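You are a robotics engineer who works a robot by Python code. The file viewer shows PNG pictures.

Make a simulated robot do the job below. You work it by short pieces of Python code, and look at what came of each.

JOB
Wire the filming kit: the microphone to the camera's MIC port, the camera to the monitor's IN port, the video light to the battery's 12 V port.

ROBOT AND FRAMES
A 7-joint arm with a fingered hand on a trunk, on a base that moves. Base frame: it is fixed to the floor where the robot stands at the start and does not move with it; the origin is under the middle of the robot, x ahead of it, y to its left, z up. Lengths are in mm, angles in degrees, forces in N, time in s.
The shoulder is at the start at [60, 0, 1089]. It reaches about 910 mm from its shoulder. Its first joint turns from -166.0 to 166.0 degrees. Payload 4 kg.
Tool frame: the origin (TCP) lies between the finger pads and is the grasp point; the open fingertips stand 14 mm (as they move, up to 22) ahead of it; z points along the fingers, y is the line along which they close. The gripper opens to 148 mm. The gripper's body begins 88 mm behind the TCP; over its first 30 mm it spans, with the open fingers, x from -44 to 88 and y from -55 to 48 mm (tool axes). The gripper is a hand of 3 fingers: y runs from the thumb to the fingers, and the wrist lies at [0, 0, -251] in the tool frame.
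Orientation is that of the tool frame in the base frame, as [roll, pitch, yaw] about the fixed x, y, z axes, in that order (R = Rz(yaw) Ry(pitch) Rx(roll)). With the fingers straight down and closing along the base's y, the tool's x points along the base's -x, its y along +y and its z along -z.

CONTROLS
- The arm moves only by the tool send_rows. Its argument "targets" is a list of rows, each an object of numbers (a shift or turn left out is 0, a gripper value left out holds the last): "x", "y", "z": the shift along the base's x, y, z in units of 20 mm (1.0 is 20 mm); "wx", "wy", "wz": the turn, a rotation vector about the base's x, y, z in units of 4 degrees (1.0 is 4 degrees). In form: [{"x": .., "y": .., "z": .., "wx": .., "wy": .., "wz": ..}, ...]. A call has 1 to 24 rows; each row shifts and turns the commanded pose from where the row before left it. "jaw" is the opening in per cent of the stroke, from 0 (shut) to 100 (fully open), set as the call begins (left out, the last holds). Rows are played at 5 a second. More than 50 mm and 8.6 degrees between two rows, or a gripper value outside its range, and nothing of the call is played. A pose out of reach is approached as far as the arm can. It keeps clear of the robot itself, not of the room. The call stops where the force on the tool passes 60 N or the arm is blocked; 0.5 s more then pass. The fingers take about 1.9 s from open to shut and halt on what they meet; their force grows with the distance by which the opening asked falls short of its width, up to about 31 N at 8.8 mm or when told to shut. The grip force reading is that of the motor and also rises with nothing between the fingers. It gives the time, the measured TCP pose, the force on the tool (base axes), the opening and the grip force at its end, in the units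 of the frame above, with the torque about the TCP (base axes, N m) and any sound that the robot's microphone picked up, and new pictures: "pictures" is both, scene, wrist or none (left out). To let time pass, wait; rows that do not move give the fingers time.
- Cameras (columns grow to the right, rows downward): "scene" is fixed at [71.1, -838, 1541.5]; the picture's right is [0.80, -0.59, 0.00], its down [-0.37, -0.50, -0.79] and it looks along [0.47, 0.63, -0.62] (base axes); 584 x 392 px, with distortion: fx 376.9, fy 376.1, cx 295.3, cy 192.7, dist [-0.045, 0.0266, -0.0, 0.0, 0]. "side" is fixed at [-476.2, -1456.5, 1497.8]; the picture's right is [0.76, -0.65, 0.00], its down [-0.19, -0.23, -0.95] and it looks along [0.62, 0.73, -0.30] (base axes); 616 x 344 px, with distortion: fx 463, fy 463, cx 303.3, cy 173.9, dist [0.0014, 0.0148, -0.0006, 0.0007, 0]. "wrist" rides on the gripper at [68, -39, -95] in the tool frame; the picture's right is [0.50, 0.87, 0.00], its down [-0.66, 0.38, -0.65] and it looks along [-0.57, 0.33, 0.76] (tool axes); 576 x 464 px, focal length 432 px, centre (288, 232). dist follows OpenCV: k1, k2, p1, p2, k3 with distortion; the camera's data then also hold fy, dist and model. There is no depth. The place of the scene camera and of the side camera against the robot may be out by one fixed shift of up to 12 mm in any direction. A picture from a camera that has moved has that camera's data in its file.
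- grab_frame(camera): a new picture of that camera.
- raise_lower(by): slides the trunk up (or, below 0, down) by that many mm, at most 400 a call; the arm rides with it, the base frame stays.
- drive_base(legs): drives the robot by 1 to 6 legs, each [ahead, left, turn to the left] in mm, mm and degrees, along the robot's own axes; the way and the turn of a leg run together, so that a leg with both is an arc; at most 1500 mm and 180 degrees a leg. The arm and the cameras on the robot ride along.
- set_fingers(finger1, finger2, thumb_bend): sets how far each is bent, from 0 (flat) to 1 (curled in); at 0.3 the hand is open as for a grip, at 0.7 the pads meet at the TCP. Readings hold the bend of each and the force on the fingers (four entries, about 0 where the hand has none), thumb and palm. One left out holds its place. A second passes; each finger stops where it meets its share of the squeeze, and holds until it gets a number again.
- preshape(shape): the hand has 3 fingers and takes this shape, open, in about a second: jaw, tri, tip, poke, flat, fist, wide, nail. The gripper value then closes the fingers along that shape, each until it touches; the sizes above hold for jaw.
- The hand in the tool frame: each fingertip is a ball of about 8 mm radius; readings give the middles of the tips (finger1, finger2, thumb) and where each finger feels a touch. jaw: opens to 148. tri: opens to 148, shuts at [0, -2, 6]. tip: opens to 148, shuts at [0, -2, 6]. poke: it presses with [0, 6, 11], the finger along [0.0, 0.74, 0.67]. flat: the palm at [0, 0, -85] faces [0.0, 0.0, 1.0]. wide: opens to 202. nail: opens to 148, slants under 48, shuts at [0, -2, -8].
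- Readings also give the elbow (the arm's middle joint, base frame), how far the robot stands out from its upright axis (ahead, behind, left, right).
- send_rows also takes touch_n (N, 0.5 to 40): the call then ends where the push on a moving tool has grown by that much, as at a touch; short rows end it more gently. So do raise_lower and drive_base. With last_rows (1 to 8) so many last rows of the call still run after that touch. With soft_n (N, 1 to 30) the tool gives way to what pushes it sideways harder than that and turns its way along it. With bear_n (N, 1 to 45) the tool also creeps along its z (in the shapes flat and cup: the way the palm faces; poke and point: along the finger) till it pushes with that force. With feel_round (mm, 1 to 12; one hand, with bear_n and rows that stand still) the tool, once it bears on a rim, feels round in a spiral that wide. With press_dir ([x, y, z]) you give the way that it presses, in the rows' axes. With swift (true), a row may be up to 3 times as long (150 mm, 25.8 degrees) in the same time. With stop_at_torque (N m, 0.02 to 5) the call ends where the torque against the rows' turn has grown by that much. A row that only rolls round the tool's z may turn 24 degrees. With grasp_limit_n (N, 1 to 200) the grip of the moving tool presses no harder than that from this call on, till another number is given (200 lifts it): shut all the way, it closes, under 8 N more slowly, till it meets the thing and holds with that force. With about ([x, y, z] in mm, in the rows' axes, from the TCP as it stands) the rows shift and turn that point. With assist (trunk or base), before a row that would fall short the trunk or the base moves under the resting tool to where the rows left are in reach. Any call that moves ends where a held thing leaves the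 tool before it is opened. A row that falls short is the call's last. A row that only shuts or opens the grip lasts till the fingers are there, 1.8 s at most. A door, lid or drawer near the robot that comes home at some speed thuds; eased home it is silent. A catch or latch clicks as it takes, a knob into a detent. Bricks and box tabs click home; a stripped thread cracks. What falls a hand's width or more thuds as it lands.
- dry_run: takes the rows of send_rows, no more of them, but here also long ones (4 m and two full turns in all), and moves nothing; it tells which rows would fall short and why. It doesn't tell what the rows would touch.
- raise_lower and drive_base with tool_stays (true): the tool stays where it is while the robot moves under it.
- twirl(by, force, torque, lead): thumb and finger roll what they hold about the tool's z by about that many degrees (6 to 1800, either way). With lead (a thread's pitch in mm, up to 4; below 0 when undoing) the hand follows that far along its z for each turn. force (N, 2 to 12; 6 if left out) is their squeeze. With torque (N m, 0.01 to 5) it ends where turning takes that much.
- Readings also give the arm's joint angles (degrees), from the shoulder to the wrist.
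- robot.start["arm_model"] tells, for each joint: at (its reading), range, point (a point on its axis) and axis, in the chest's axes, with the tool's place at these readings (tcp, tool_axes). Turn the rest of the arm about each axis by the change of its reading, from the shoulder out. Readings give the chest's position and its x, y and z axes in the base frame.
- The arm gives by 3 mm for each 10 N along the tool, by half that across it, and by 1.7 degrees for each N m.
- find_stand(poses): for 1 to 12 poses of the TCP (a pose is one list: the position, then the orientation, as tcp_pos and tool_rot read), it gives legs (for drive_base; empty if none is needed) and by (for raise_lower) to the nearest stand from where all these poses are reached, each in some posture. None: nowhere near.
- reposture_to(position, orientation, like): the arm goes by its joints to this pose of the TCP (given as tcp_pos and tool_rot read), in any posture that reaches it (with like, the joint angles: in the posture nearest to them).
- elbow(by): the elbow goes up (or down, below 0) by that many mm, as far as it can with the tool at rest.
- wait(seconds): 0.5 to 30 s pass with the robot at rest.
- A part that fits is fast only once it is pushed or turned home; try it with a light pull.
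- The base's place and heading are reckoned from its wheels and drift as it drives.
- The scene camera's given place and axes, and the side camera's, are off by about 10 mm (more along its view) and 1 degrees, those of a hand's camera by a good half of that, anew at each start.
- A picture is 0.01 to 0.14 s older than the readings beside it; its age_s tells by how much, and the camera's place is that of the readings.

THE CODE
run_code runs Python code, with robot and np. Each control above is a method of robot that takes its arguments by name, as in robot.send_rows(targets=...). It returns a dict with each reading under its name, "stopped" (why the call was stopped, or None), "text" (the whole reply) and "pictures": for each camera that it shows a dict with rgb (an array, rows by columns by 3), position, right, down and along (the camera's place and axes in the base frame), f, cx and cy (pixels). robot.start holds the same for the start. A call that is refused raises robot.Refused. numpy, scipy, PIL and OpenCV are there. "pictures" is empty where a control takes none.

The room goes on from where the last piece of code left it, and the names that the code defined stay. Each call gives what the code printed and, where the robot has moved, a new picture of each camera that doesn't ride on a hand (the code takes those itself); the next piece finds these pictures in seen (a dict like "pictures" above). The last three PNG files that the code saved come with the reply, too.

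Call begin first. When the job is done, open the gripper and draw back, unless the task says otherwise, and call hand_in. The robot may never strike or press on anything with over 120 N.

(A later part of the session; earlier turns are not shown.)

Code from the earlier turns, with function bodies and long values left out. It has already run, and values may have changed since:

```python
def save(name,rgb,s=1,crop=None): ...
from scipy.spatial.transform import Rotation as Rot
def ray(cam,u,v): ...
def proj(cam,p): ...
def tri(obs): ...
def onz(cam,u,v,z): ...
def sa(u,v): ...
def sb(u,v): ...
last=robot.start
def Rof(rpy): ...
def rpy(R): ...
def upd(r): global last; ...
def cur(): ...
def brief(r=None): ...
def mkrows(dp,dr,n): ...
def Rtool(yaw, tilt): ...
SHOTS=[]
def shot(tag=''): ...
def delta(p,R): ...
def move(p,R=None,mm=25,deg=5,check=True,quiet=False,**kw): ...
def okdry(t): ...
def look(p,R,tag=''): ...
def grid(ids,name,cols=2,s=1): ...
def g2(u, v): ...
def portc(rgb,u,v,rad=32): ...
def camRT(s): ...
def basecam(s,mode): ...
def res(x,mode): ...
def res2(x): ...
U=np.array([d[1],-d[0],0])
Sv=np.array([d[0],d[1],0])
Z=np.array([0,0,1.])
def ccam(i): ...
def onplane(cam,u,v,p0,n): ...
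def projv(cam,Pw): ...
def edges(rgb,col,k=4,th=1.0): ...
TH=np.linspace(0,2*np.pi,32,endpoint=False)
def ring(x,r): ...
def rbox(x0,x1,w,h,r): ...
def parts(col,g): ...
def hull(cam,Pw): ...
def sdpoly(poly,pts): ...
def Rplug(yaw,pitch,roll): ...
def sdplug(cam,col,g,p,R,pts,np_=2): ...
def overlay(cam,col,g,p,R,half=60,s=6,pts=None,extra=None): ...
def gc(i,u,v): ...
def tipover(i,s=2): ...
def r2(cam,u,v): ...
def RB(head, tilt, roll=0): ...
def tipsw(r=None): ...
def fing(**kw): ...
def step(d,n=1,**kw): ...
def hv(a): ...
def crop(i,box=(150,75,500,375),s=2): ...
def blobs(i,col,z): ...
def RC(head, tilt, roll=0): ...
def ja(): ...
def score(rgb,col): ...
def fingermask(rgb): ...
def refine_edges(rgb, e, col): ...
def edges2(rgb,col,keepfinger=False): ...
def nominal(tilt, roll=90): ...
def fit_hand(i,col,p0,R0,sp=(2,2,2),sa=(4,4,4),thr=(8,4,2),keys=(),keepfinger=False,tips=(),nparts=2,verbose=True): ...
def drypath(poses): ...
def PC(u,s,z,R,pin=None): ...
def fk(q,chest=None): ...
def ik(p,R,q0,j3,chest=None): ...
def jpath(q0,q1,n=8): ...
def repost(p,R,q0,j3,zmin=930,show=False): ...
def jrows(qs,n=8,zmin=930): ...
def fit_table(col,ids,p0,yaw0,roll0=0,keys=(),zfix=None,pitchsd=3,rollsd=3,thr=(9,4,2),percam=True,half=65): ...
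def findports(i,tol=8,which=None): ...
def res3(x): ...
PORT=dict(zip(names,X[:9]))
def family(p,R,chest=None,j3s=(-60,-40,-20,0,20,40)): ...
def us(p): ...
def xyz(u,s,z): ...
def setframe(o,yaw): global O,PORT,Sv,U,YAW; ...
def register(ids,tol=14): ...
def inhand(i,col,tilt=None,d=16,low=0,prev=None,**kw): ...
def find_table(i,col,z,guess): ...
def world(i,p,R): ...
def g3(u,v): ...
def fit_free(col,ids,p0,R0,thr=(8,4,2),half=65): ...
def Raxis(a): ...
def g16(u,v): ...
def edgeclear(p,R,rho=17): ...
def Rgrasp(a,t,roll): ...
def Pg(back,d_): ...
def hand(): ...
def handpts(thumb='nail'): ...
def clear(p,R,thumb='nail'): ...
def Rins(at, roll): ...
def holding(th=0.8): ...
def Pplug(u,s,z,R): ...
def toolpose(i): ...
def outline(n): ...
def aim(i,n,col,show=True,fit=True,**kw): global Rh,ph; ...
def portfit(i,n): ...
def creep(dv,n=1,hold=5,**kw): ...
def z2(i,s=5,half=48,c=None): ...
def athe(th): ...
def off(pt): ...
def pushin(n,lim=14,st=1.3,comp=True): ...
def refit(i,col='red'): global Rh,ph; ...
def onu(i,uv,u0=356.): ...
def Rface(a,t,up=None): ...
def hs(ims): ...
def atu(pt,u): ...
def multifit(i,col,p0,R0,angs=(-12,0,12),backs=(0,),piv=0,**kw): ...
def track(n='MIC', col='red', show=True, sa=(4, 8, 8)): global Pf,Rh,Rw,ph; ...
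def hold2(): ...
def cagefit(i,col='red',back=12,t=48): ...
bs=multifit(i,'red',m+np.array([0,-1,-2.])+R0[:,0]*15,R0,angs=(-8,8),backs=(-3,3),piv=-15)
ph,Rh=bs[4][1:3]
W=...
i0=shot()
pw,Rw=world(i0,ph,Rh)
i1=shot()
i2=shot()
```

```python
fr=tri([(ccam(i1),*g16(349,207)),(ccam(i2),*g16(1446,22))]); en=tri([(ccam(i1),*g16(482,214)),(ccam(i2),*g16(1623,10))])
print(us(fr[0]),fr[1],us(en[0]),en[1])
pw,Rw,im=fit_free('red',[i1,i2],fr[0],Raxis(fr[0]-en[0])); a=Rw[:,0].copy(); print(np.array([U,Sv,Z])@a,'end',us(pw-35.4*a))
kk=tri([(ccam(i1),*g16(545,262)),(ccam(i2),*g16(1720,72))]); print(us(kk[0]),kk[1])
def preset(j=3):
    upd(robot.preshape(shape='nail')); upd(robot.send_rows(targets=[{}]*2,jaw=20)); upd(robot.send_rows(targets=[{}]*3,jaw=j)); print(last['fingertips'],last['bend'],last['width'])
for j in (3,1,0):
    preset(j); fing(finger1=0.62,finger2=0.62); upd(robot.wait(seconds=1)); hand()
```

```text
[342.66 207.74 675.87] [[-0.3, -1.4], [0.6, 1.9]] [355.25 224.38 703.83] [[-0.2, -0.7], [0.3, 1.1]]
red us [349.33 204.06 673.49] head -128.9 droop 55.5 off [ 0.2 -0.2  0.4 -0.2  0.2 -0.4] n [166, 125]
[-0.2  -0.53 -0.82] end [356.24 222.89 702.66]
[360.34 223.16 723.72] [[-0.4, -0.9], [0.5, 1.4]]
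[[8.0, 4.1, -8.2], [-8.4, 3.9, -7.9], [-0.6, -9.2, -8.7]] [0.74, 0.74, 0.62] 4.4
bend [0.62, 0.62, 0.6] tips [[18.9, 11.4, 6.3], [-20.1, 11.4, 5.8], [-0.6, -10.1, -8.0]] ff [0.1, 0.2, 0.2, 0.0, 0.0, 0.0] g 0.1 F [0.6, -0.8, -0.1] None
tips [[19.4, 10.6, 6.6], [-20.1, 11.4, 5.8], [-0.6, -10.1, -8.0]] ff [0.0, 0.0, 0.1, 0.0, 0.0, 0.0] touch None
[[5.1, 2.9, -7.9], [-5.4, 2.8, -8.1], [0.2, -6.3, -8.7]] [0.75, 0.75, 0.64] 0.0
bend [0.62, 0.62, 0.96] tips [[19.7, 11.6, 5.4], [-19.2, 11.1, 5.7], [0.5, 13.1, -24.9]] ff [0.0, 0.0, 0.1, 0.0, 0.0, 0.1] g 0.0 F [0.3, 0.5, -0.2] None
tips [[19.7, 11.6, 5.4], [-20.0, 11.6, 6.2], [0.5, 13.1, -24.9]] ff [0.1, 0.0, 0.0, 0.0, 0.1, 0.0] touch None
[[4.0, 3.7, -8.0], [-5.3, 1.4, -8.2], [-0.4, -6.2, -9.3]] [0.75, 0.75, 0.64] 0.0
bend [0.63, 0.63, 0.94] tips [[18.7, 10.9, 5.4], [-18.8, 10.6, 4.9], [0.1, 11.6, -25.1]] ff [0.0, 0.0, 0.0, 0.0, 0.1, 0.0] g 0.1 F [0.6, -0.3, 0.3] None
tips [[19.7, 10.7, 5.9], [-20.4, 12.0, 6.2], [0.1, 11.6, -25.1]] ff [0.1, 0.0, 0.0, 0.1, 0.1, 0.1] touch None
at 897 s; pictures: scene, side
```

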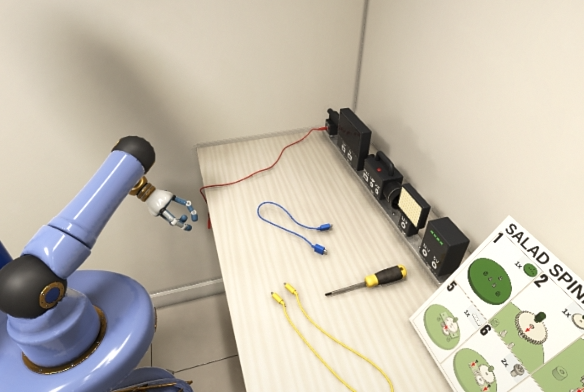

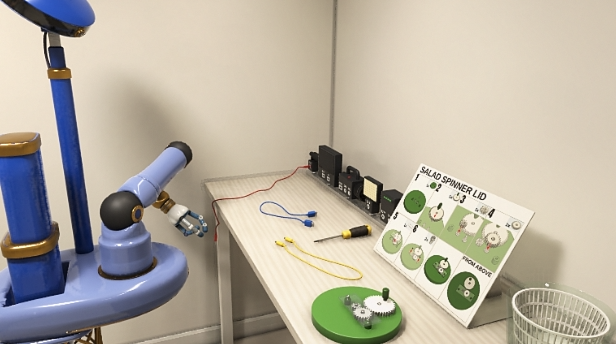

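```python
upd(robot.preshape(shape='jaw')); upd(robot.send_rows(targets=[{}]*2,jaw=20)); print(last['fingertips'],last['bend'],last['width'])
TILT=52; R,uv=Rface(a,TILT); C0=np.array([0,0,6.])
tg=pw-17*a-R@C0
print('palm',[us(tg+R@q).round(0) for q in ([0,48,-85],[0,48,-136],[0,45,-200],[0,0,-251],[88,-55,-95],[45,36,-42],[-45,36,-42])])
W=[(tg+50*uv,R),(tg,R)]; drypath(W)
move(tg+60*uv,R,mm=10,deg=4,touch_n=4); ja()
move(tg+32*uv,R,mm=6,touch_n=3); upd(robot.wait(seconds=.6)); i=shot(); s=SHOTS[i]
p_,R_,im=fit_hand(i,'red',s['R'].T@(pw-s['p']),s['R'].T@Rw,sp=(3,3,3),sa=(4,5,5),thr=(16,8,4,2)); print(us(world(i,p_,R_)[0]))
save('a.png',hs([crop(i,(130,40,430,340),3),im]))
```

```text
[[18.7, 11.7, 6.1], [-19.2, 11.1, 4.9], [0.0, -23.4, 6.0]] [0.63, 0.63, 0.61] 30.2
palm [array([355., 269., 774.]), array([332., 294., 812.]), array([300., 324., 859.]), array([237., 338., 880.]), array([258., 323., 695.]), array([363., 283., 713.]), array([363., 207., 762.])]
every row is in reach
t 903.5 p [347.5, 116.8, 702.1] rot [152.8, 32.7, 70.9] F [-0.7, 0.1, -0.3] T [-0.04, -0.03, -0.01] w 30.1 g 0.1 stop None
J [-50.5, 80.3, 48.0, 64.4, 100.8, -95.5, -80.7] elbow [ 213.61   57.64 1039.98]
t 905.0 p [373.0, 106.6, 697.4] rot [153.3, 32.7, 71.2] F [-0.1, 0.0, 0.3] T [-0.03, 0.01, -0.02] w 30.1 g 0.1 stop None
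red d [0.45 1.3  0.67] rot(roll,pitch,yaw) [0.37 0.25 0.38] [] sd [0.43 0.82 0.07 3.9  0.2  3.  ] n 112 med 0.05
[350.   202.69 673.67]
at 906 s; pictures: scene, side, a.png
```

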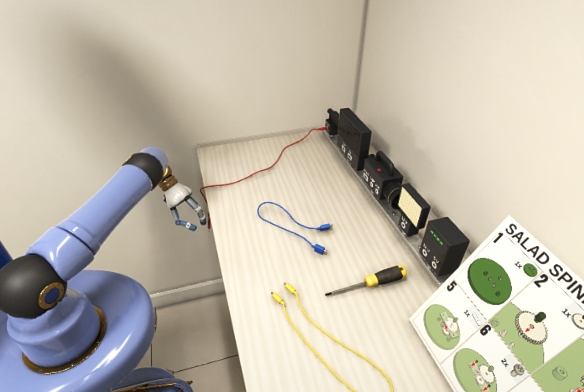

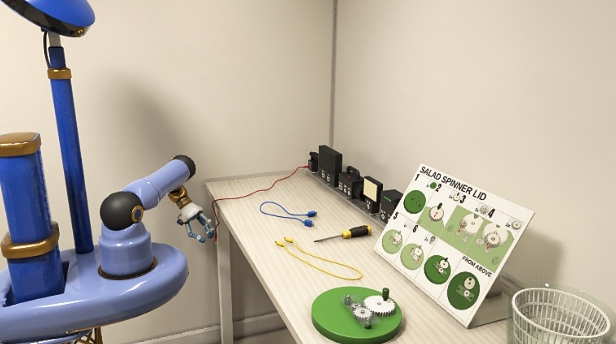

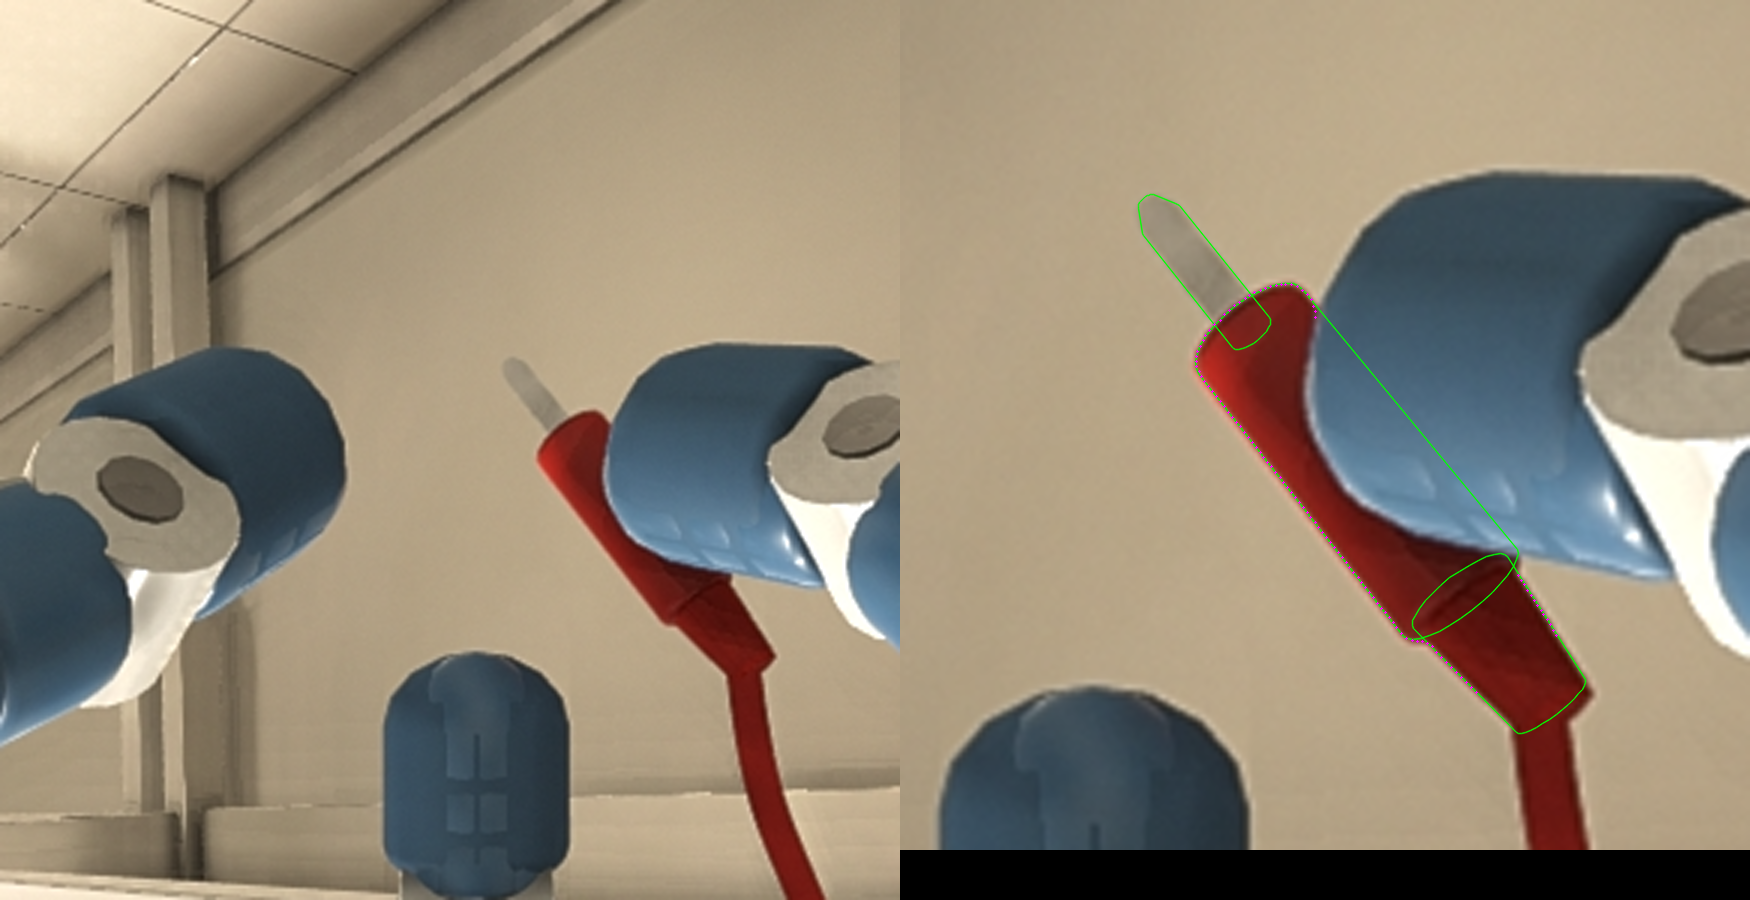

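```python
pw,Rw=world(i,p_,R_); tg=pw-18*a-R@C0
move(tg+12*uv,R,mm=3,touch_n=2.5); upd(robot.wait(seconds=.6)); i0=shot()
move(tg,R,mm=2,touch_n=2.5); upd(robot.wait(seconds=1)); i=shot(); s=SHOTS[i]; hand()
p_,R_,im=fit_hand(i,'red',s['R'].T@(pw-s['p']),s['R'].T@Rw,sp=(4,4,4),sa=(4,8,8),thr=(24,12,4,2)); print(us(world(i,p_,R_)[0])); ph,Rh=p_,R_; print(off(C0),Rh[:,0])
save('a.png',hs([crop(i,(130,60,430,400),2),im]))
```

```text
t 907.5 p [391.7, 99.1, 695.6] rot [153.4, 33.0, 71.4] F [0.2, -0.2, -0.3] T [0.03, -0.03, 0.02] w 30.1 g 0.1 stop None
t 909.7 p [400.3, 92.1, 693.7] rot [153.6, 33.0, 71.3] F [-0.2, -0.8, 0.2] T [0.0, 0.02, 0.04] w 30.1 g 0.1 stop None
tips [[18.7, 11.9, 6.1], [-18.7, 10.9, 5.9], [0.0, -23.4, 6.0]] ff [0.0, 0.0, 0.0, 0.0, 0.0, 0.0] touch None
red d [-2.83  1.1  -1.43] rot(roll,pitch,yaw) [ 2.02  0.89 -0.52] [] sd [0.23 0.38 0.05 3.46 0.19 1.87] n 206 med 0.15
[352.19 204.57 675.4 ]
(np.float64(15.098097368484664), array([-1.4 , -2.17, -1.62])) [ 0.02 -0.61  0.79]
at 911 s; pictures: scene, side, a.png
```

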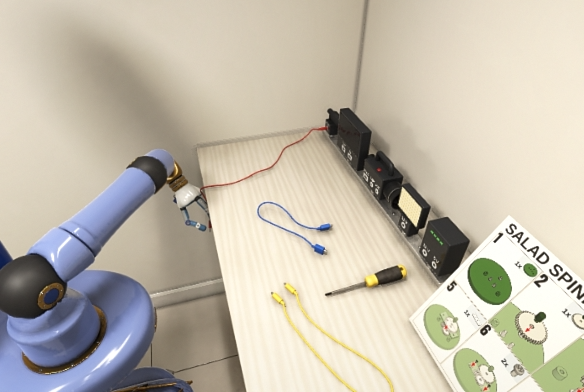

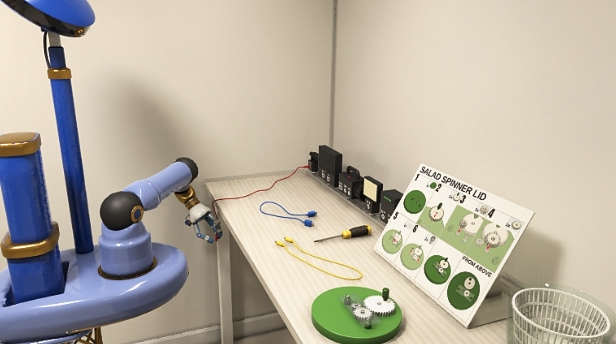

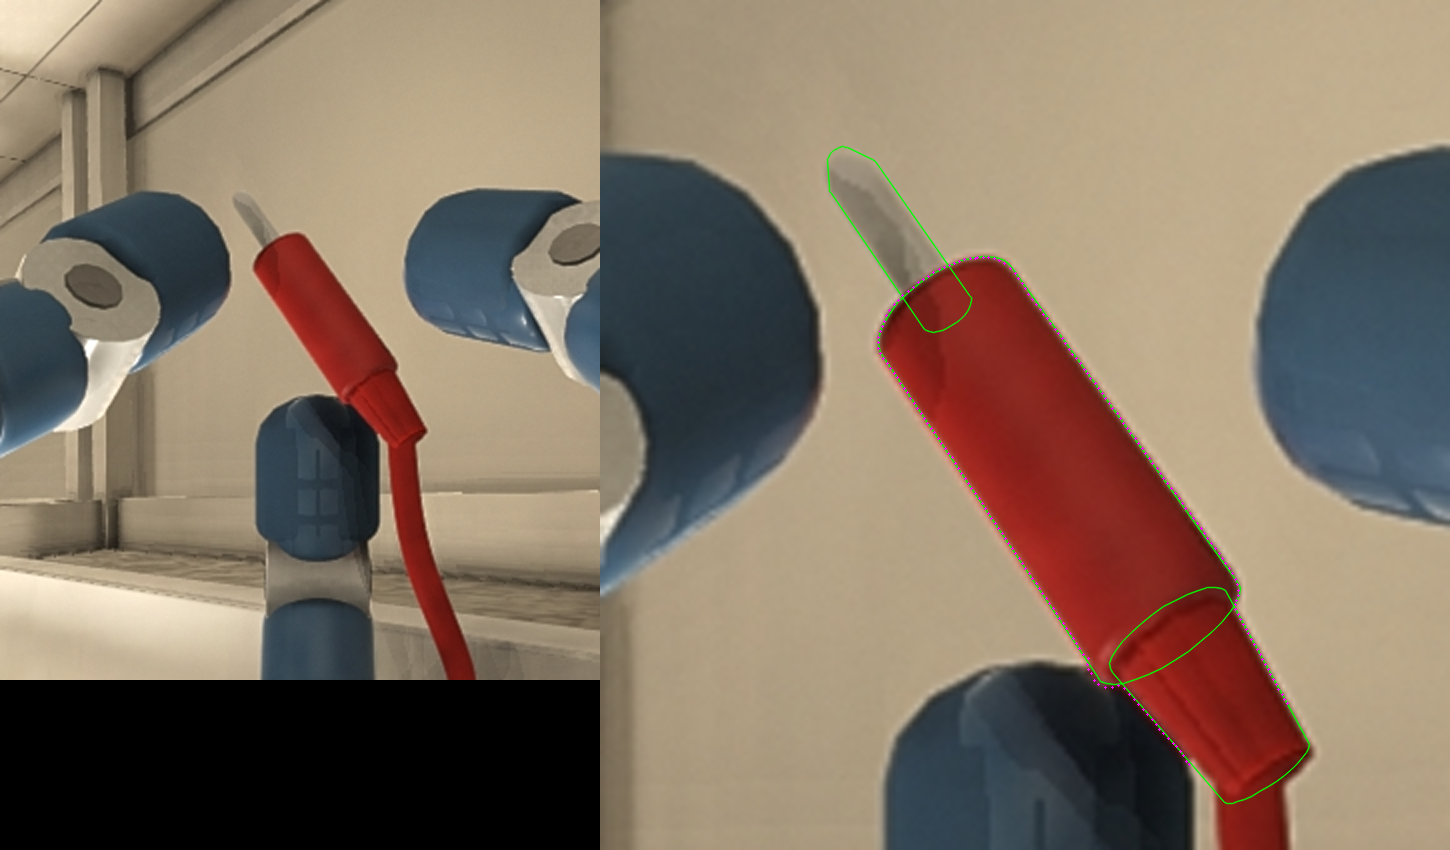

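```python
b,o=off(C0); p,R=cur(); step(R@(-o*0.8+Rh[:,0]*(b-18)),2); upd(robot.wait(seconds=.8)); ids=[shot()]
upd(robot.send_rows(targets=[{}]*3,jaw=11)); hand(); ids.append(shot())
r=upd(robot.send_rows(targets=[{}]*10,jaw=0,grasp_limit_n=5)); upd(robot.wait(seconds=1)); hand(); brief(); ids.append(shot())
save('a.png',hs([crop(i,(150,60,400,360),2) for i in ids]))
```

```text
t 911.4 p [403.7, 94.7, 694.4] rot [153.5, 33.1, 71.3] F [0.9, 0.1, 0.3] T [0.0, -0.01, -0.05] w 30.1 g 0.1 stop None
tips [[8.3, 4.0, 3.7], [-9.9, 6.5, 3.2], [-0.8, -13.2, 4.2]] ff [2.2, 2.0, 0.0, 0.0, 1.6, 0.0] touch [[2.5, 1.5, 3.0], [-4.7, 1.8, 2.5], [-1.1, -7.4, 6.6]]
tips [[8.4, 5.7, 4.8], [-10.1, 5.8, 5.5], [0.3, -13.5, 4.6]] ff [3.0, 3.1, 0.1, 0.0, 2.8, 0.0] touch [[2.8, 1.1, 4.1], [-4.9, 2.0, 4.2], [-1.7, -6.0, 6.8]]
t 917.2 p [403.6, 94.9, 694.4] rot [153.5, 33.0, 71.4] F [-0.7, 0.3, 0.5] T [0.01, -0.01, -0.01] w 11.0 g 4.8 stop None
at 917 s; pictures: scene, side, a.png
```

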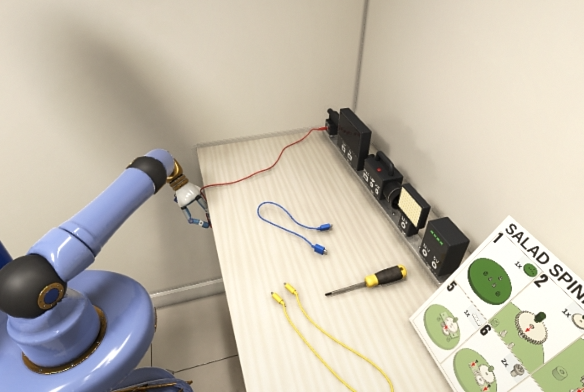

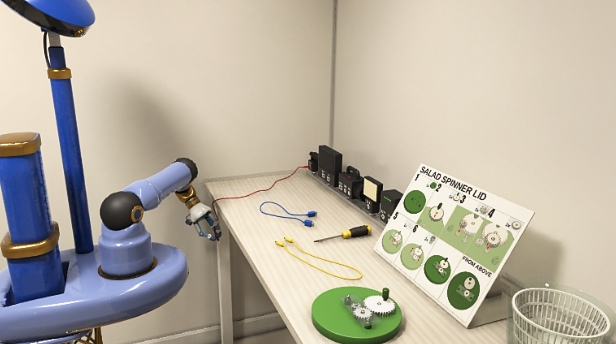

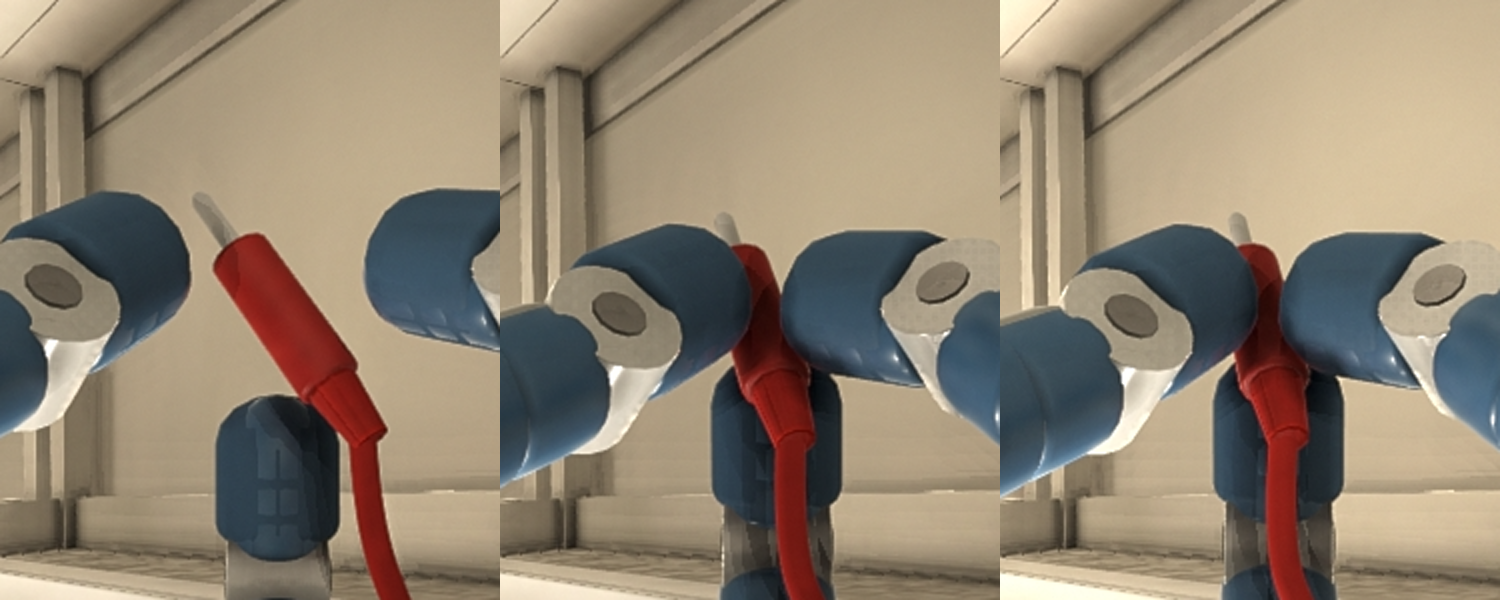

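```python
def chuckfit(i,col='red',back=18,t=75):
    R0=Raxis(athe(90-t)); m=SHOTS[i]['tips'].mean(0)
    bs=multifit(i,col,m+R0[:,0]*back,R0,angs=(-7,7),backs=(-3,3),piv=-back)
    for n,p,R,im in bs[:3]:
        a=R[:,0]; d=m-p; al=d@a; print(n,'back %.1f'%-al,'off',-(d-al*a),'t %.1f ax %.1f'%(np.degrees(np.arctan2(a[2],-a[1])),np.degrees(np.arcsin(a[0]))))
    return bs[0][1:]
ph,Rh,im0=chuckfit(ids[-1])
r=upd(robot.send_rows(targets=[{}]*8,jaw=0,grasp_limit_n=14)); upd(robot.wait(seconds=1.5)); hand(); brief(); i=shot()
ph,Rh,im=chuckfit(i); save('a.png',hs([im0,im]))
```

```text
74 back 18.8 off [-1.94  0.93  0.22] t 77.7 ax 0.4
74 back 18.8 off [-1.99  0.96  0.23] t 77.6 ax 0.6
73 back 19.8 off [-2.83  1.69  0.45] t 77.0 ax 1.2
tips [[7.3, 3.8, 4.1], [-10.1, 5.8, 5.5], [-0.1, -11.8, 4.9]] ff [7.7, 7.8, 0.1, 0.0, 7.6, 0.0] touch [[2.8, 0.7, 3.8], [-4.3, 2.0, 3.9], [-1.4, -6.8, 5.7]]
t 920.4 p [403.6, 94.8, 694.4] rot [153.5, 33.0, 71.5] F [0.8, 0.0, -0.3] T [-0.01, 0.02, -0.02] w 11.0 g 10.1 stop None
66 back 17.4 off [-0.67 -0.22 -0.03] t 80.7 ax 0.3
64 back 17.6 off [-0.86 -0.07 -0.  ] t 80.4 ax 0.5
57 back 18.2 off [-1.75  0.48  0.16] t 78.8 ax 2.3
at 920 s; pictures: scene, side, a.png
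```

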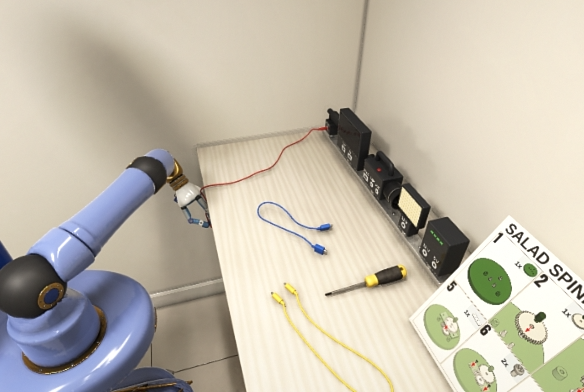

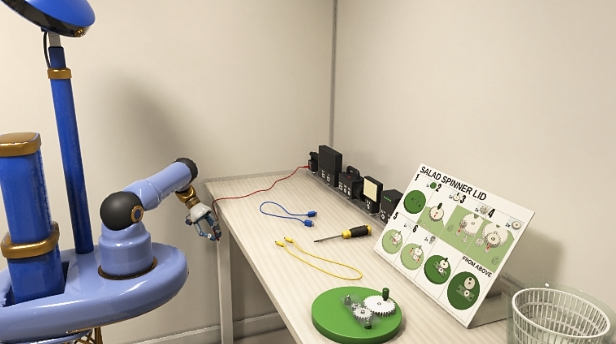

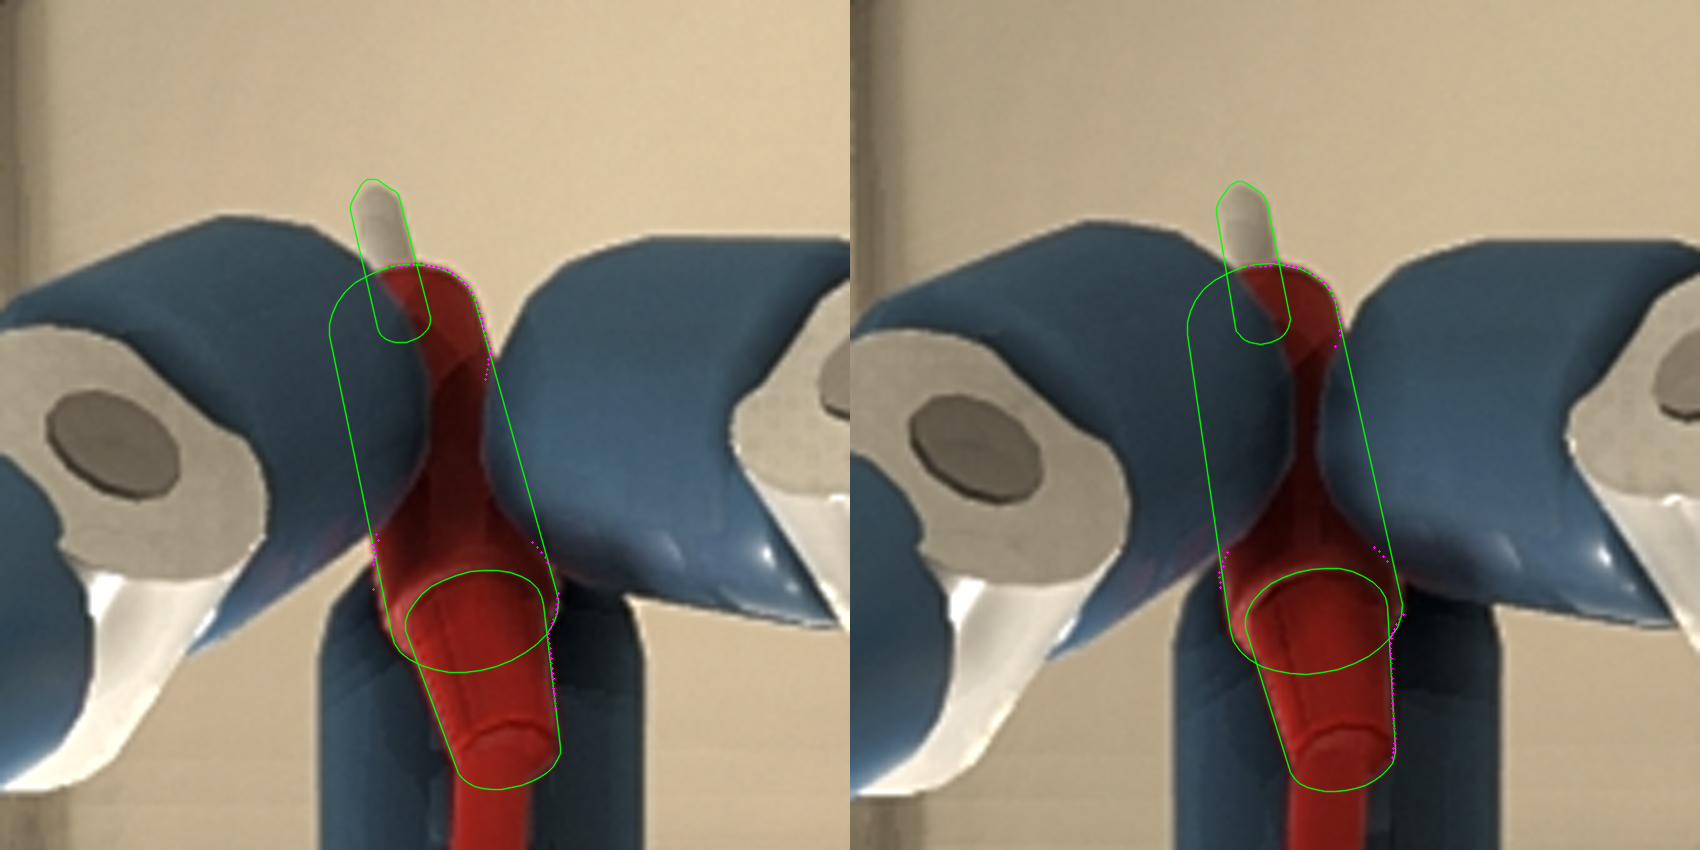

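```python
p,R=cur(); move(p-U*50+Z*25,R,mm=8,touch_n=4); assert holding(4)
move(xyz(290,215,830),RC(161,-35),mm=12,deg=4,touch_n=5); ja(); assert holding(4)
r=upd(robot.raise_lower(by=80)); brief()
move(xyz(330,205,990),RC(161,-30),mm=12,deg=4); ja(); assert holding(4)
r=upd(robot.drive_base(legs=[[65,60,0]],tool_stays=True)); brief(); print(us(np.r_[last['robot x, y, heading'][:2],0]))
move(xyz(480,150,990),RC(161,-35),mm=12,deg=4); ja(); hand(); i=shot(); ph,Rh,im=chuckfit(i,back=17.5,t=80)
save('a.png',SHOTS[i]['cam']['rgb'],2)
```

```text
t 923.0 p [355.6, 110.3, 719.0] rot [153.5, 33.0, 71.5] F [0.8, 0.1, 0.0] T [0.05, -0.01, -0.03] w 10.9 g 9.9 stop None
t 927.9 p [344.0, 111.4, 830.5] rot [144.7, 0.1, 71.0] F [-0.1, -0.5, -0.7] T [-0.03, -0.01, -0.01] w 10.9 g 9.7 stop None
J [-30.9, 52.5, 59.4, 106.0, 92.4, -75.9, -50.7] elbow [ 239.6   -52.55 1198.28]
t 929.5 p [344.3, 111.2, 909.4] rot [144.7, 0.2, 71.0] F [0.0, -1.0, -0.3] T [0.0, 0.0, -0.04] w 10.9 g 10.0 stop None
t 931.6 p [378.6, 90.4, 991.2] rot [150.0, -0.4, 70.8] F [0.2, 0.4, 0.0] T [0.01, -0.02, -0.01] w 10.9 g 9.5 stop None
J [-20.0, 45.9, 67.7, 100.0, 103.5, -75.8, -67.9] elbow [ 238.54 -103.28 1310.98]
t 934.2 p [378.0, 88.4, 991.2] rot [150.1, 0.0, 70.8] F [0.6, -0.3, -1.1] T [0.03, 0.05, 0.01] w 10.9 g 9.4 stop None
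[  19.56 -164.07   -0.12]
t 937.4 p [504.1, -11.0, 988.3] rot [145.0, 0.0, 71.2] F [0.0, 0.5, 0.7] T [-0.01, 0.05, -0.01] w 10.9 g 9.4 stop None
J [3.1, 39.1, 70.1, 114.9, 96.4, -64.1, -71.6] elbow [ 305.09 -141.31 1341.18]
tips [[7.3, 3.8, 4.1], [-8.8, 6.5, 5.7], [-0.1, -11.8, 4.9]] ff [6.8, 7.6, 0.1, 0.0, 7.7, 0.0] touch [[3.5, 1.1, 3.5], [-4.8, 1.7, 4.1], [-0.6, -6.1, 4.3]]
61 back 17.9 off [-1.75 -0.12  0.04] t 83.1 ax 1.9
61 back 17.4 off [-1.25 -0.45 -0.02] t 83.5 ax 1.2
61 back 17.9 off [-1.79 -0.1   0.05] t 83.0 ax 2.1
at 937 s; pictures: scene, side, a.png
```

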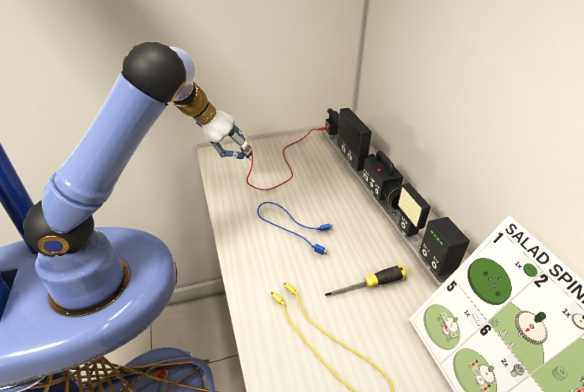

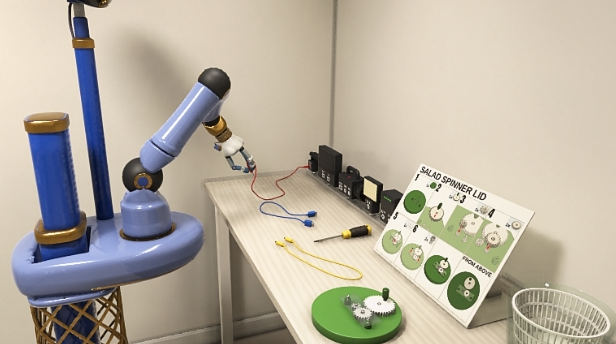

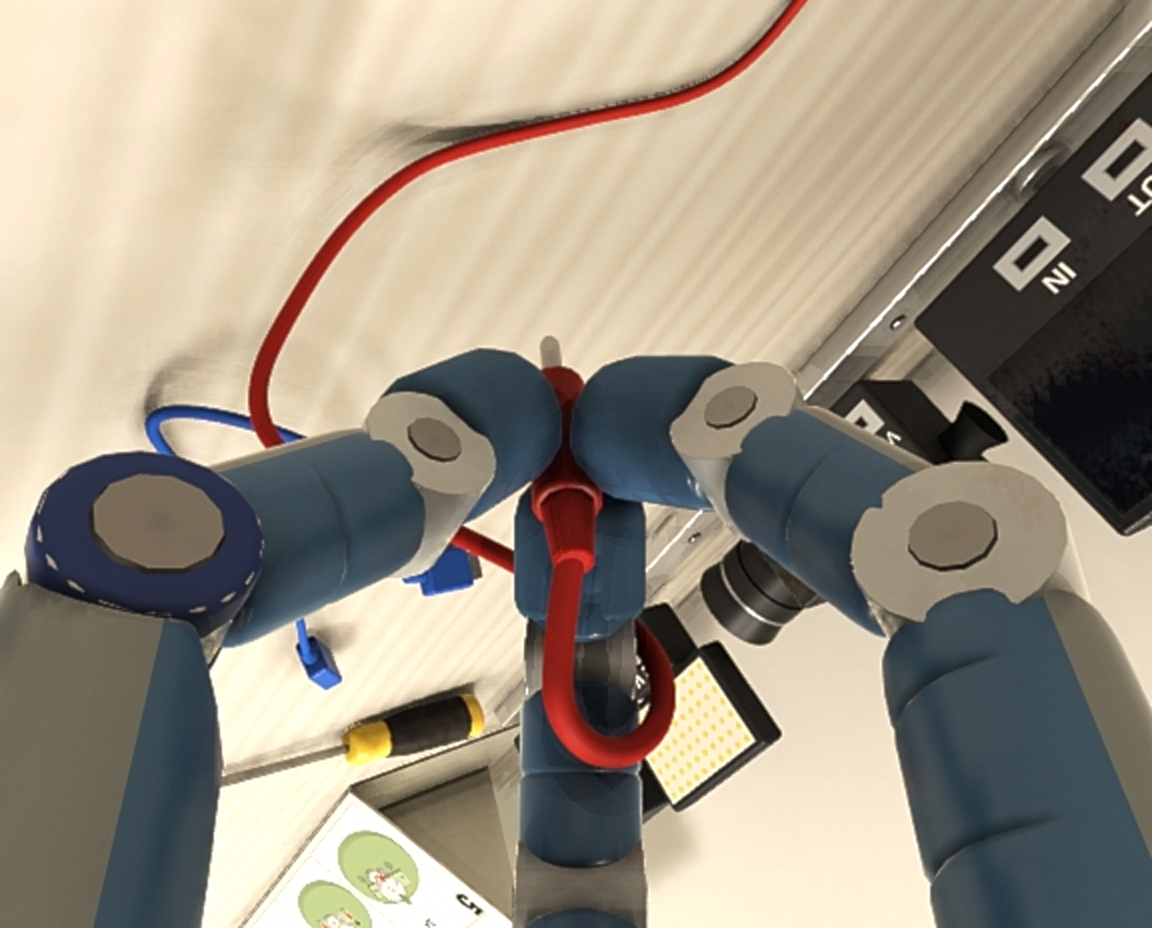

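```python
def handpts(thumb='nail'):
    pts=[]
    for k,sg in enumerate((1,-1)):
        rad=np.array([sg*.866,.5,0]); t=np.array(last['fingertips'][k])
        pts+=[(t,9,'f%d tip'%k),(t+12*rad+[0,0,-19],11,'f%d dj'%k),(t+31*rad+[0,0,-46],13,'f%d kn'%k),(38*rad+[0,0,-85],13,'f%d base'%k)]
    t=np.array(last['fingertips'][2])
    if thumb=='nail': pts+=[(np.array([0,-10,-8.]),9,'th tip'),(np.array([0,-27,-22.]),11,'th dj'),(np.array([0,-52,-42.]),13,'th kn')]
    elif thumb=='jaw': pts+=[(t,9,'th tip'),(t+[0,-12,-19],11,'th dj'),(t+[0,-33,-46],13,'th kn')]
    else: pts+=[(np.array([0,28,-38.]),9,'th tip'),(np.array([0,8,-33.]),11,'th dj'),(np.array([0,-25,-42.]),13,'th kn')]
    pts+=[(np.array([48*np.cos(a)*.92,48*np.sin(a),z]),0,'palm') for a in TH[::2] for z in(-88,-136)]
    pts+=[(np.array([72,-40,-102.]),22,'cam'),(np.array([0,0,-251.]),50,'wrist')]
    return pts
def Rlevel(at,dn=2.5,roll=0):
    # tool vector at along U (nose down by dn), fingers' side (+y) down
    at=at/np.linalg.norm(at); w=np.array([0,-1.,0]); w-=at*(w@at); w/=np.linalg.norm(w)
    up=np.cos(np.radians(roll))*Z-np.sin(np.radians(roll))*Sv
    R=np.c_[U,up,np.cross(U,up)]@np.c_[at,w,np.cross(at,w)].T
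    return Rot.from_rotvec(Sv*dn,degrees=True).as_matrix()@R
R=Rlevel(Rh[:,0]); p=PORT['MIC']-R@ph; print(clear(p,R,'jaw'),'wrist',us(p-251*R[:,2]))
cp,cR=np.array(last['chest position']),np.array(last['chest axes']).T
for dz,du,ds in ((0,0,0),(-100,0,0),(0,0,-150),(0,0,150),(-100,-50,-150)):
    print(dz,du,ds); family(p,R,(cp+dz*Z+du*U+ds*Sv,cR),(-40,-20,0,20,40,60))
```

```text
face 7 th tip, table 17 palm, wall 444 f1 kn wrist [555.02 -38.13 942.33]
0 0 0
-40 [ -43.   71.  -40.   92. -161.   46.   29.] err 0.0 elbow [ 338.   45. 1170.]
-20 [ -29.   64.  -20.   92. -162.   51.   10.] err 0.0 elbow [ 364.  -17. 1205.]
0 [ -14.   61.    0.   92. -165.   55.   -6.] err 0.0 elbow [ 384.  -82. 1216.]
20 [   0.   64.   20.   92. -169.   58.  -22.] err 0.0 elbow [ 398. -149. 1205.]
40 [  14.   71.   40.   92. -174.   60.  -40.] err 0.0 elbow [ 405. -216. 1170.]
60 [ 25.  84.  60.  92. 179.  61. -60.] err 0.0 elbow [ 399. -275. 1102.]
-100 0 0
-40 [ -43.   56.  -40.   97. -168.   40.   25.] err 0.0 elbow [ 314.   23. 1151.]
-20 [ -29.   50.  -20.   97. -164.   43.    6.] err 0.0 elbow [ 331.  -35. 1178.]
0 [ -14.   48.    0.   97. -163.   47.  -10.] err 0.0 elbow [ 346.  -92. 1186.]
20 [   0.   50.   20.   97. -163.   50.  -24.] err 0.0 elbow [ 360. -149. 1178.]
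40 [  14.   56.   40.   97. -164.   54.  -40.] err 0.0 elbow [ 373. -208. 1151.]
60 [  25.   68.   60.   97. -167.   58.  -59.] err 0.0 elbow [ 383. -268. 1095.]
0 0 -150
-40 [ -53.   76.  -40.   76. -133.   32.    7.] err 0.0 elbow [ 298.  -56. 1141.]
-20 [ -42.   70.  -20.   76. -137.   42.   -8.] err 0.0 elbow [ 332.  -99. 1171.]
0 [ -30.   68.    0.   76. -143.   50.  -21.] err 0.0 elbow [ 363. -148. 1181.]
20 [ -17.   70.   20.   76. -150.   56.  -34.] err 0.0 elbow [ 390. -200. 1171.]
40 [  -6.   76.   40.   76. -159.   62.  -47.] err 0.0 elbow [ 410. -251. 1141.]
60 [   3.   87.   60.   76. -171.   66.  -63.] err 0.0 elbow [ 420. -296. 1088.]
0 0 150
-40 [ -26.   70.  -40.   96. -179.   58.   38.] err 0.0 elbow [ 385.  112. 1176.]
-20 [-12.  62. -20.  96. 177.  58.  19.] err 0.0 elbow [ 392.   42. 1212.]
0 [  3.  60.   0.  96. 174.  57.   3.] err 0.0 elbow [ 391.  -28. 1223.]
20 [ 19.  62.  20.  96. 171.  55. -14.] err 0.0 elbow [ 383.  -98. 1212.]
40 [ 33.  70.  40.  96. 169.  52. -33.] err 0.0 elbow [ 368. -166. 1176.]
60 [ 45.  84.  60.  96. 168.  48. -57.] err 0.0 elbow [ 343. -224. 1104.]
-100 -50 -150
-40 [ -48.   68.  -40.   67. -129.   21.   -6.] err 0.0 elbow [ 266.  -86. 1084.]
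-20 [ -38.   63.  -20.   67. -130.   29.  -22.] err 0.0 elbow [ 288. -125. 1107.]
0 [ -27.   62.    0.   67. -135.   37.  -34.] err 0.0 elbow [ 310. -165. 1114.]
20 [ -17.   63.   20.   67. -141.   43.  -45.] err 0.0 elbow [ 331. -207. 1107.]
40 [  -7.   68.   40.   67. -149.   50.  -57.] err 0.0 elbow [ 349. -247. 1084.]
60 [   0.   77.   60.   67. -158.   55.  -71.] err 0.0 elbow [ 364. -281. 1044.]
at 937 s; pictures: none, as the robot has not moved
```

```python
move(xyz(520,70,1010),RC(161,-40),mm=12,deg=4); ja()
r=upd(robot.drive_base(legs=[[0,-140,0]],tool_stays=True)); brief(); print(us(np.r_[last['robot x, y, heading'][:2],0])); ja()
r=upd(robot.raise_lower(by=-50,tool_stays=True)); ja()
q0=np.array(last['joint angles'])
Rt=Rlevel(Rh[:,0],20); pt=xyz(650,10,1000)
q4,e=ik(pt,Rt,[-15,55,20,85,-130,30,-55],15); print(q4.round(0),e)
for al in np.linspace(0,1,9):
    q=q0*(1-al)+q4*al; p,R,J=fk(q); print(q.round(0),us(p).round(0),'z',(np.array([U,Sv,Z])@R[:,2]).round(2),'y',(np.array([U,Sv,Z])@R[:,1]).round(2))
```

```text
t 939.5 p [514.4, -97.9, 1010.3] rot [140.2, 0.3, 70.9] F [0.6, -0.5, -0.4] T [0.01, 0.02, 0.0] w 10.9 g 10.3 stop None
J [21.0, 32.5, 74.9, 122.6, 92.1, -56.1, -74.7] elbow [ 271.35 -194.37 1364.98]
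t 943.1 p [513.9, -98.4, 1010.4] rot [140.2, -0.2, 70.8] F [-0.5, 1.2, 0.2] T [0.02, 0.03, 0.04] w 10.5 g 9.7 stop None
[  22.41 -300.38   -0.12]
J [-8.3, 44.5, 65.0, 100.6, 92.5, -69.8, -74.6] elbow [ 321.71 -232.61 1319.08]
J [-6.6, 41.0, 68.6, 97.0, 97.5, -72.3, -80.7] elbow [ 306.78 -242.75 1281.98]
[ -29.   31.   15.  104. -108.   42.  -53.] 9.469814913966095e-13
[ -7.  41.  69.  97.  98. -72. -81.] [ 520.   70. 1013.] z [ 0.64 -0.   -0.77] y [ 0.77 -0.01  0.64]
[ -9.  40.  62.  98.  72. -58. -77.] [ 576.  135. 1064.] z [ 0.84  0.26 -0.48] y [0.46 0.12 0.88]
[-12.  39.  55.  99.  46. -44. -74.] [ 573.  204. 1103.] z [ 0.8   0.55 -0.25] y [0.11 0.27 0.96]
[-15.  37.  48. 100.  20. -30. -70.] [ 532.  255. 1097.] z [ 0.6   0.77 -0.21] y [-0.24  0.42  0.88]
[-18.  36.  42. 101.  -5. -15. -67.] [ 488.  265. 1045.] z [ 0.39  0.85 -0.36] y [-0.55  0.53  0.64]
[-21.  35.  35. 101. -31.  -1. -63.] [476. 227. 974.] z [ 0.31  0.73 -0.61] y [-0.78  0.56  0.28]
[-24.  34.  28. 102. -57.  13. -60.] [512. 151. 925.] z [ 0.41  0.48 -0.77] y [-0.86  0.48 -0.16]
[-27.  32.  22. 103. -82.  27. -56.] [580.  68. 931.] z [ 0.65  0.2  -0.73] y [-0.76  0.28 -0.59]
[ -29.   31.   15.  104. -108.   42.  -53.] [ 650.   10. 1000.] z [ 0.89  0.03 -0.45] y [-0.45  0.   -0.89]
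at 945 s; pictures: scene, side
```

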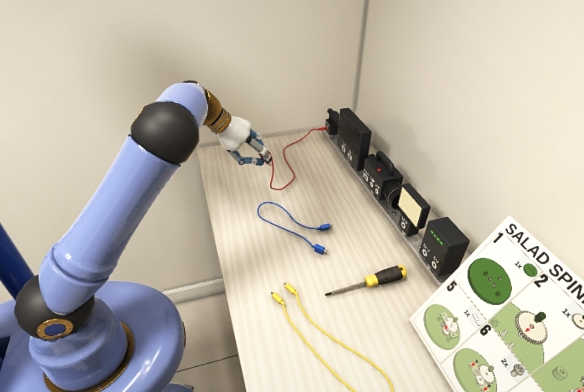

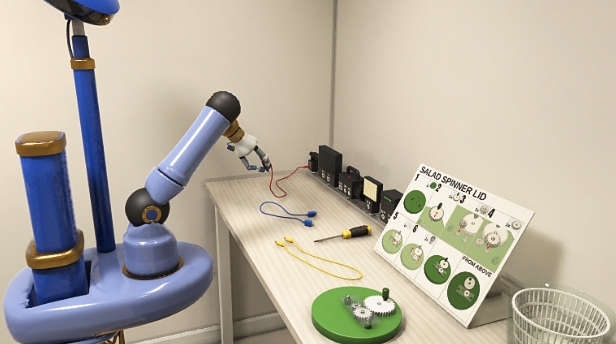

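```python
def rpy(R): return Rot.from_matrix(R).as_euler('xyz',degrees=True).tolist()
def goq(q):
    p,R,_=fk(np.array(q,float))
    r=upd(robot.reposture_to(position=p.tolist(),orientation=rpy(R),like=[float(x) for x in q])); brief(); ja(); return r
for al,dj2 in ((0.25,0),(0.5,-3),(0.75,-7),(1,0)):
    q=q0*(1-al)+q4*al; q[1]+=dj2; print(q.round(0),us(fk(q)[0]))
    goq(q); print(last['finger forces']); assert holding(4)
i=shot(); ph,Rh,im=chuckfit(i,back=17.5,t=83); save('a.png',SHOTS[i]['cam']['rgb'],2)
```

```text
[-12.  39.  55.  99.  46. -44. -74.] [ 573.39  204.34 1102.54]
t 946.1 p [609.7, 10.6, 1103.1] rot [104.9, 9.1, 108.0] F [-0.2, 0.5, 0.1] T [0.01, 0.02, 0.02] w 10.6 g 13.5 stop None
J [-13.7, 37.0, 52.9, 98.3, 47.4, -42.1, -73.2] elbow [ 290.28 -221.53 1291.88]
[10.6, 11.3, 0.1, 0.0, 10.9, 0.0]
[-18.  33.  42. 101.  -5. -15. -67.] [ 486.57  264.95 1071.42]
t 948.0 p [546.9, 95.5, 1071.5] rot [117.5, 45.0, 155.7] F [0.3, 0.8, -0.4] T [0.0, 0.01, -0.01] w 10.6 g 13.8 stop None
J [-18.4, 32.7, 41.2, 100.6, -6.0, -15.4, -65.5] elbow [ 270.3  -210.57 1305.98]
[10.5, 11.4, 0.0, 0.0, 10.7, 0.0]
[-24.  27.  28. 102. -57.  13. -60.] [520.52 154.62 992.5 ]
t 949.7 p [541.7, -20.3, 992.7] rot [-161.7, 42.8, -126.4] F [0.4, 0.3, -0.4] T [-0.02, -0.01, 0.01] w 10.6 g 13.7 stop None
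J [-24.1, 26.2, 27.7, 102.4, -54.6, 12.7, -61.4] elbow [ 239.13 -213.64 1323.18]
[10.4, 11.2, 0.0, 0.1, 10.5, 0.0]
[ -29.   31.   15.  104. -108.   42.  -53.] [649.84   9.84 996.46]
t 952.0 p [618.9, -198.1, 995.6] rot [-116.7, 0.7, -107.2] F [-0.2, -0.3, -0.8] T [0.04, -0.04, -0.01] w 10.6 g 13.9 stop None
J [-30.4, 31.0, 13.9, 103.9, -107.9, 41.6, -52.3] elbow [ 249.35 -189.9  1306.88]
[10.4, 11.2, 0.0, 0.1, 10.5, 0.0]
55 back 14.0 off [-2.06  0.45  1.7 ] t 79.1 ax 37.6
54 back 14.1 off [-2.18  0.49  1.7 ] t 80.1 ax 36.0
53 back 18.9 off [-1.37 -0.16  0.05] t 89.7 ax 2.1
at 952 s; pictures: scene, side, a.png
```

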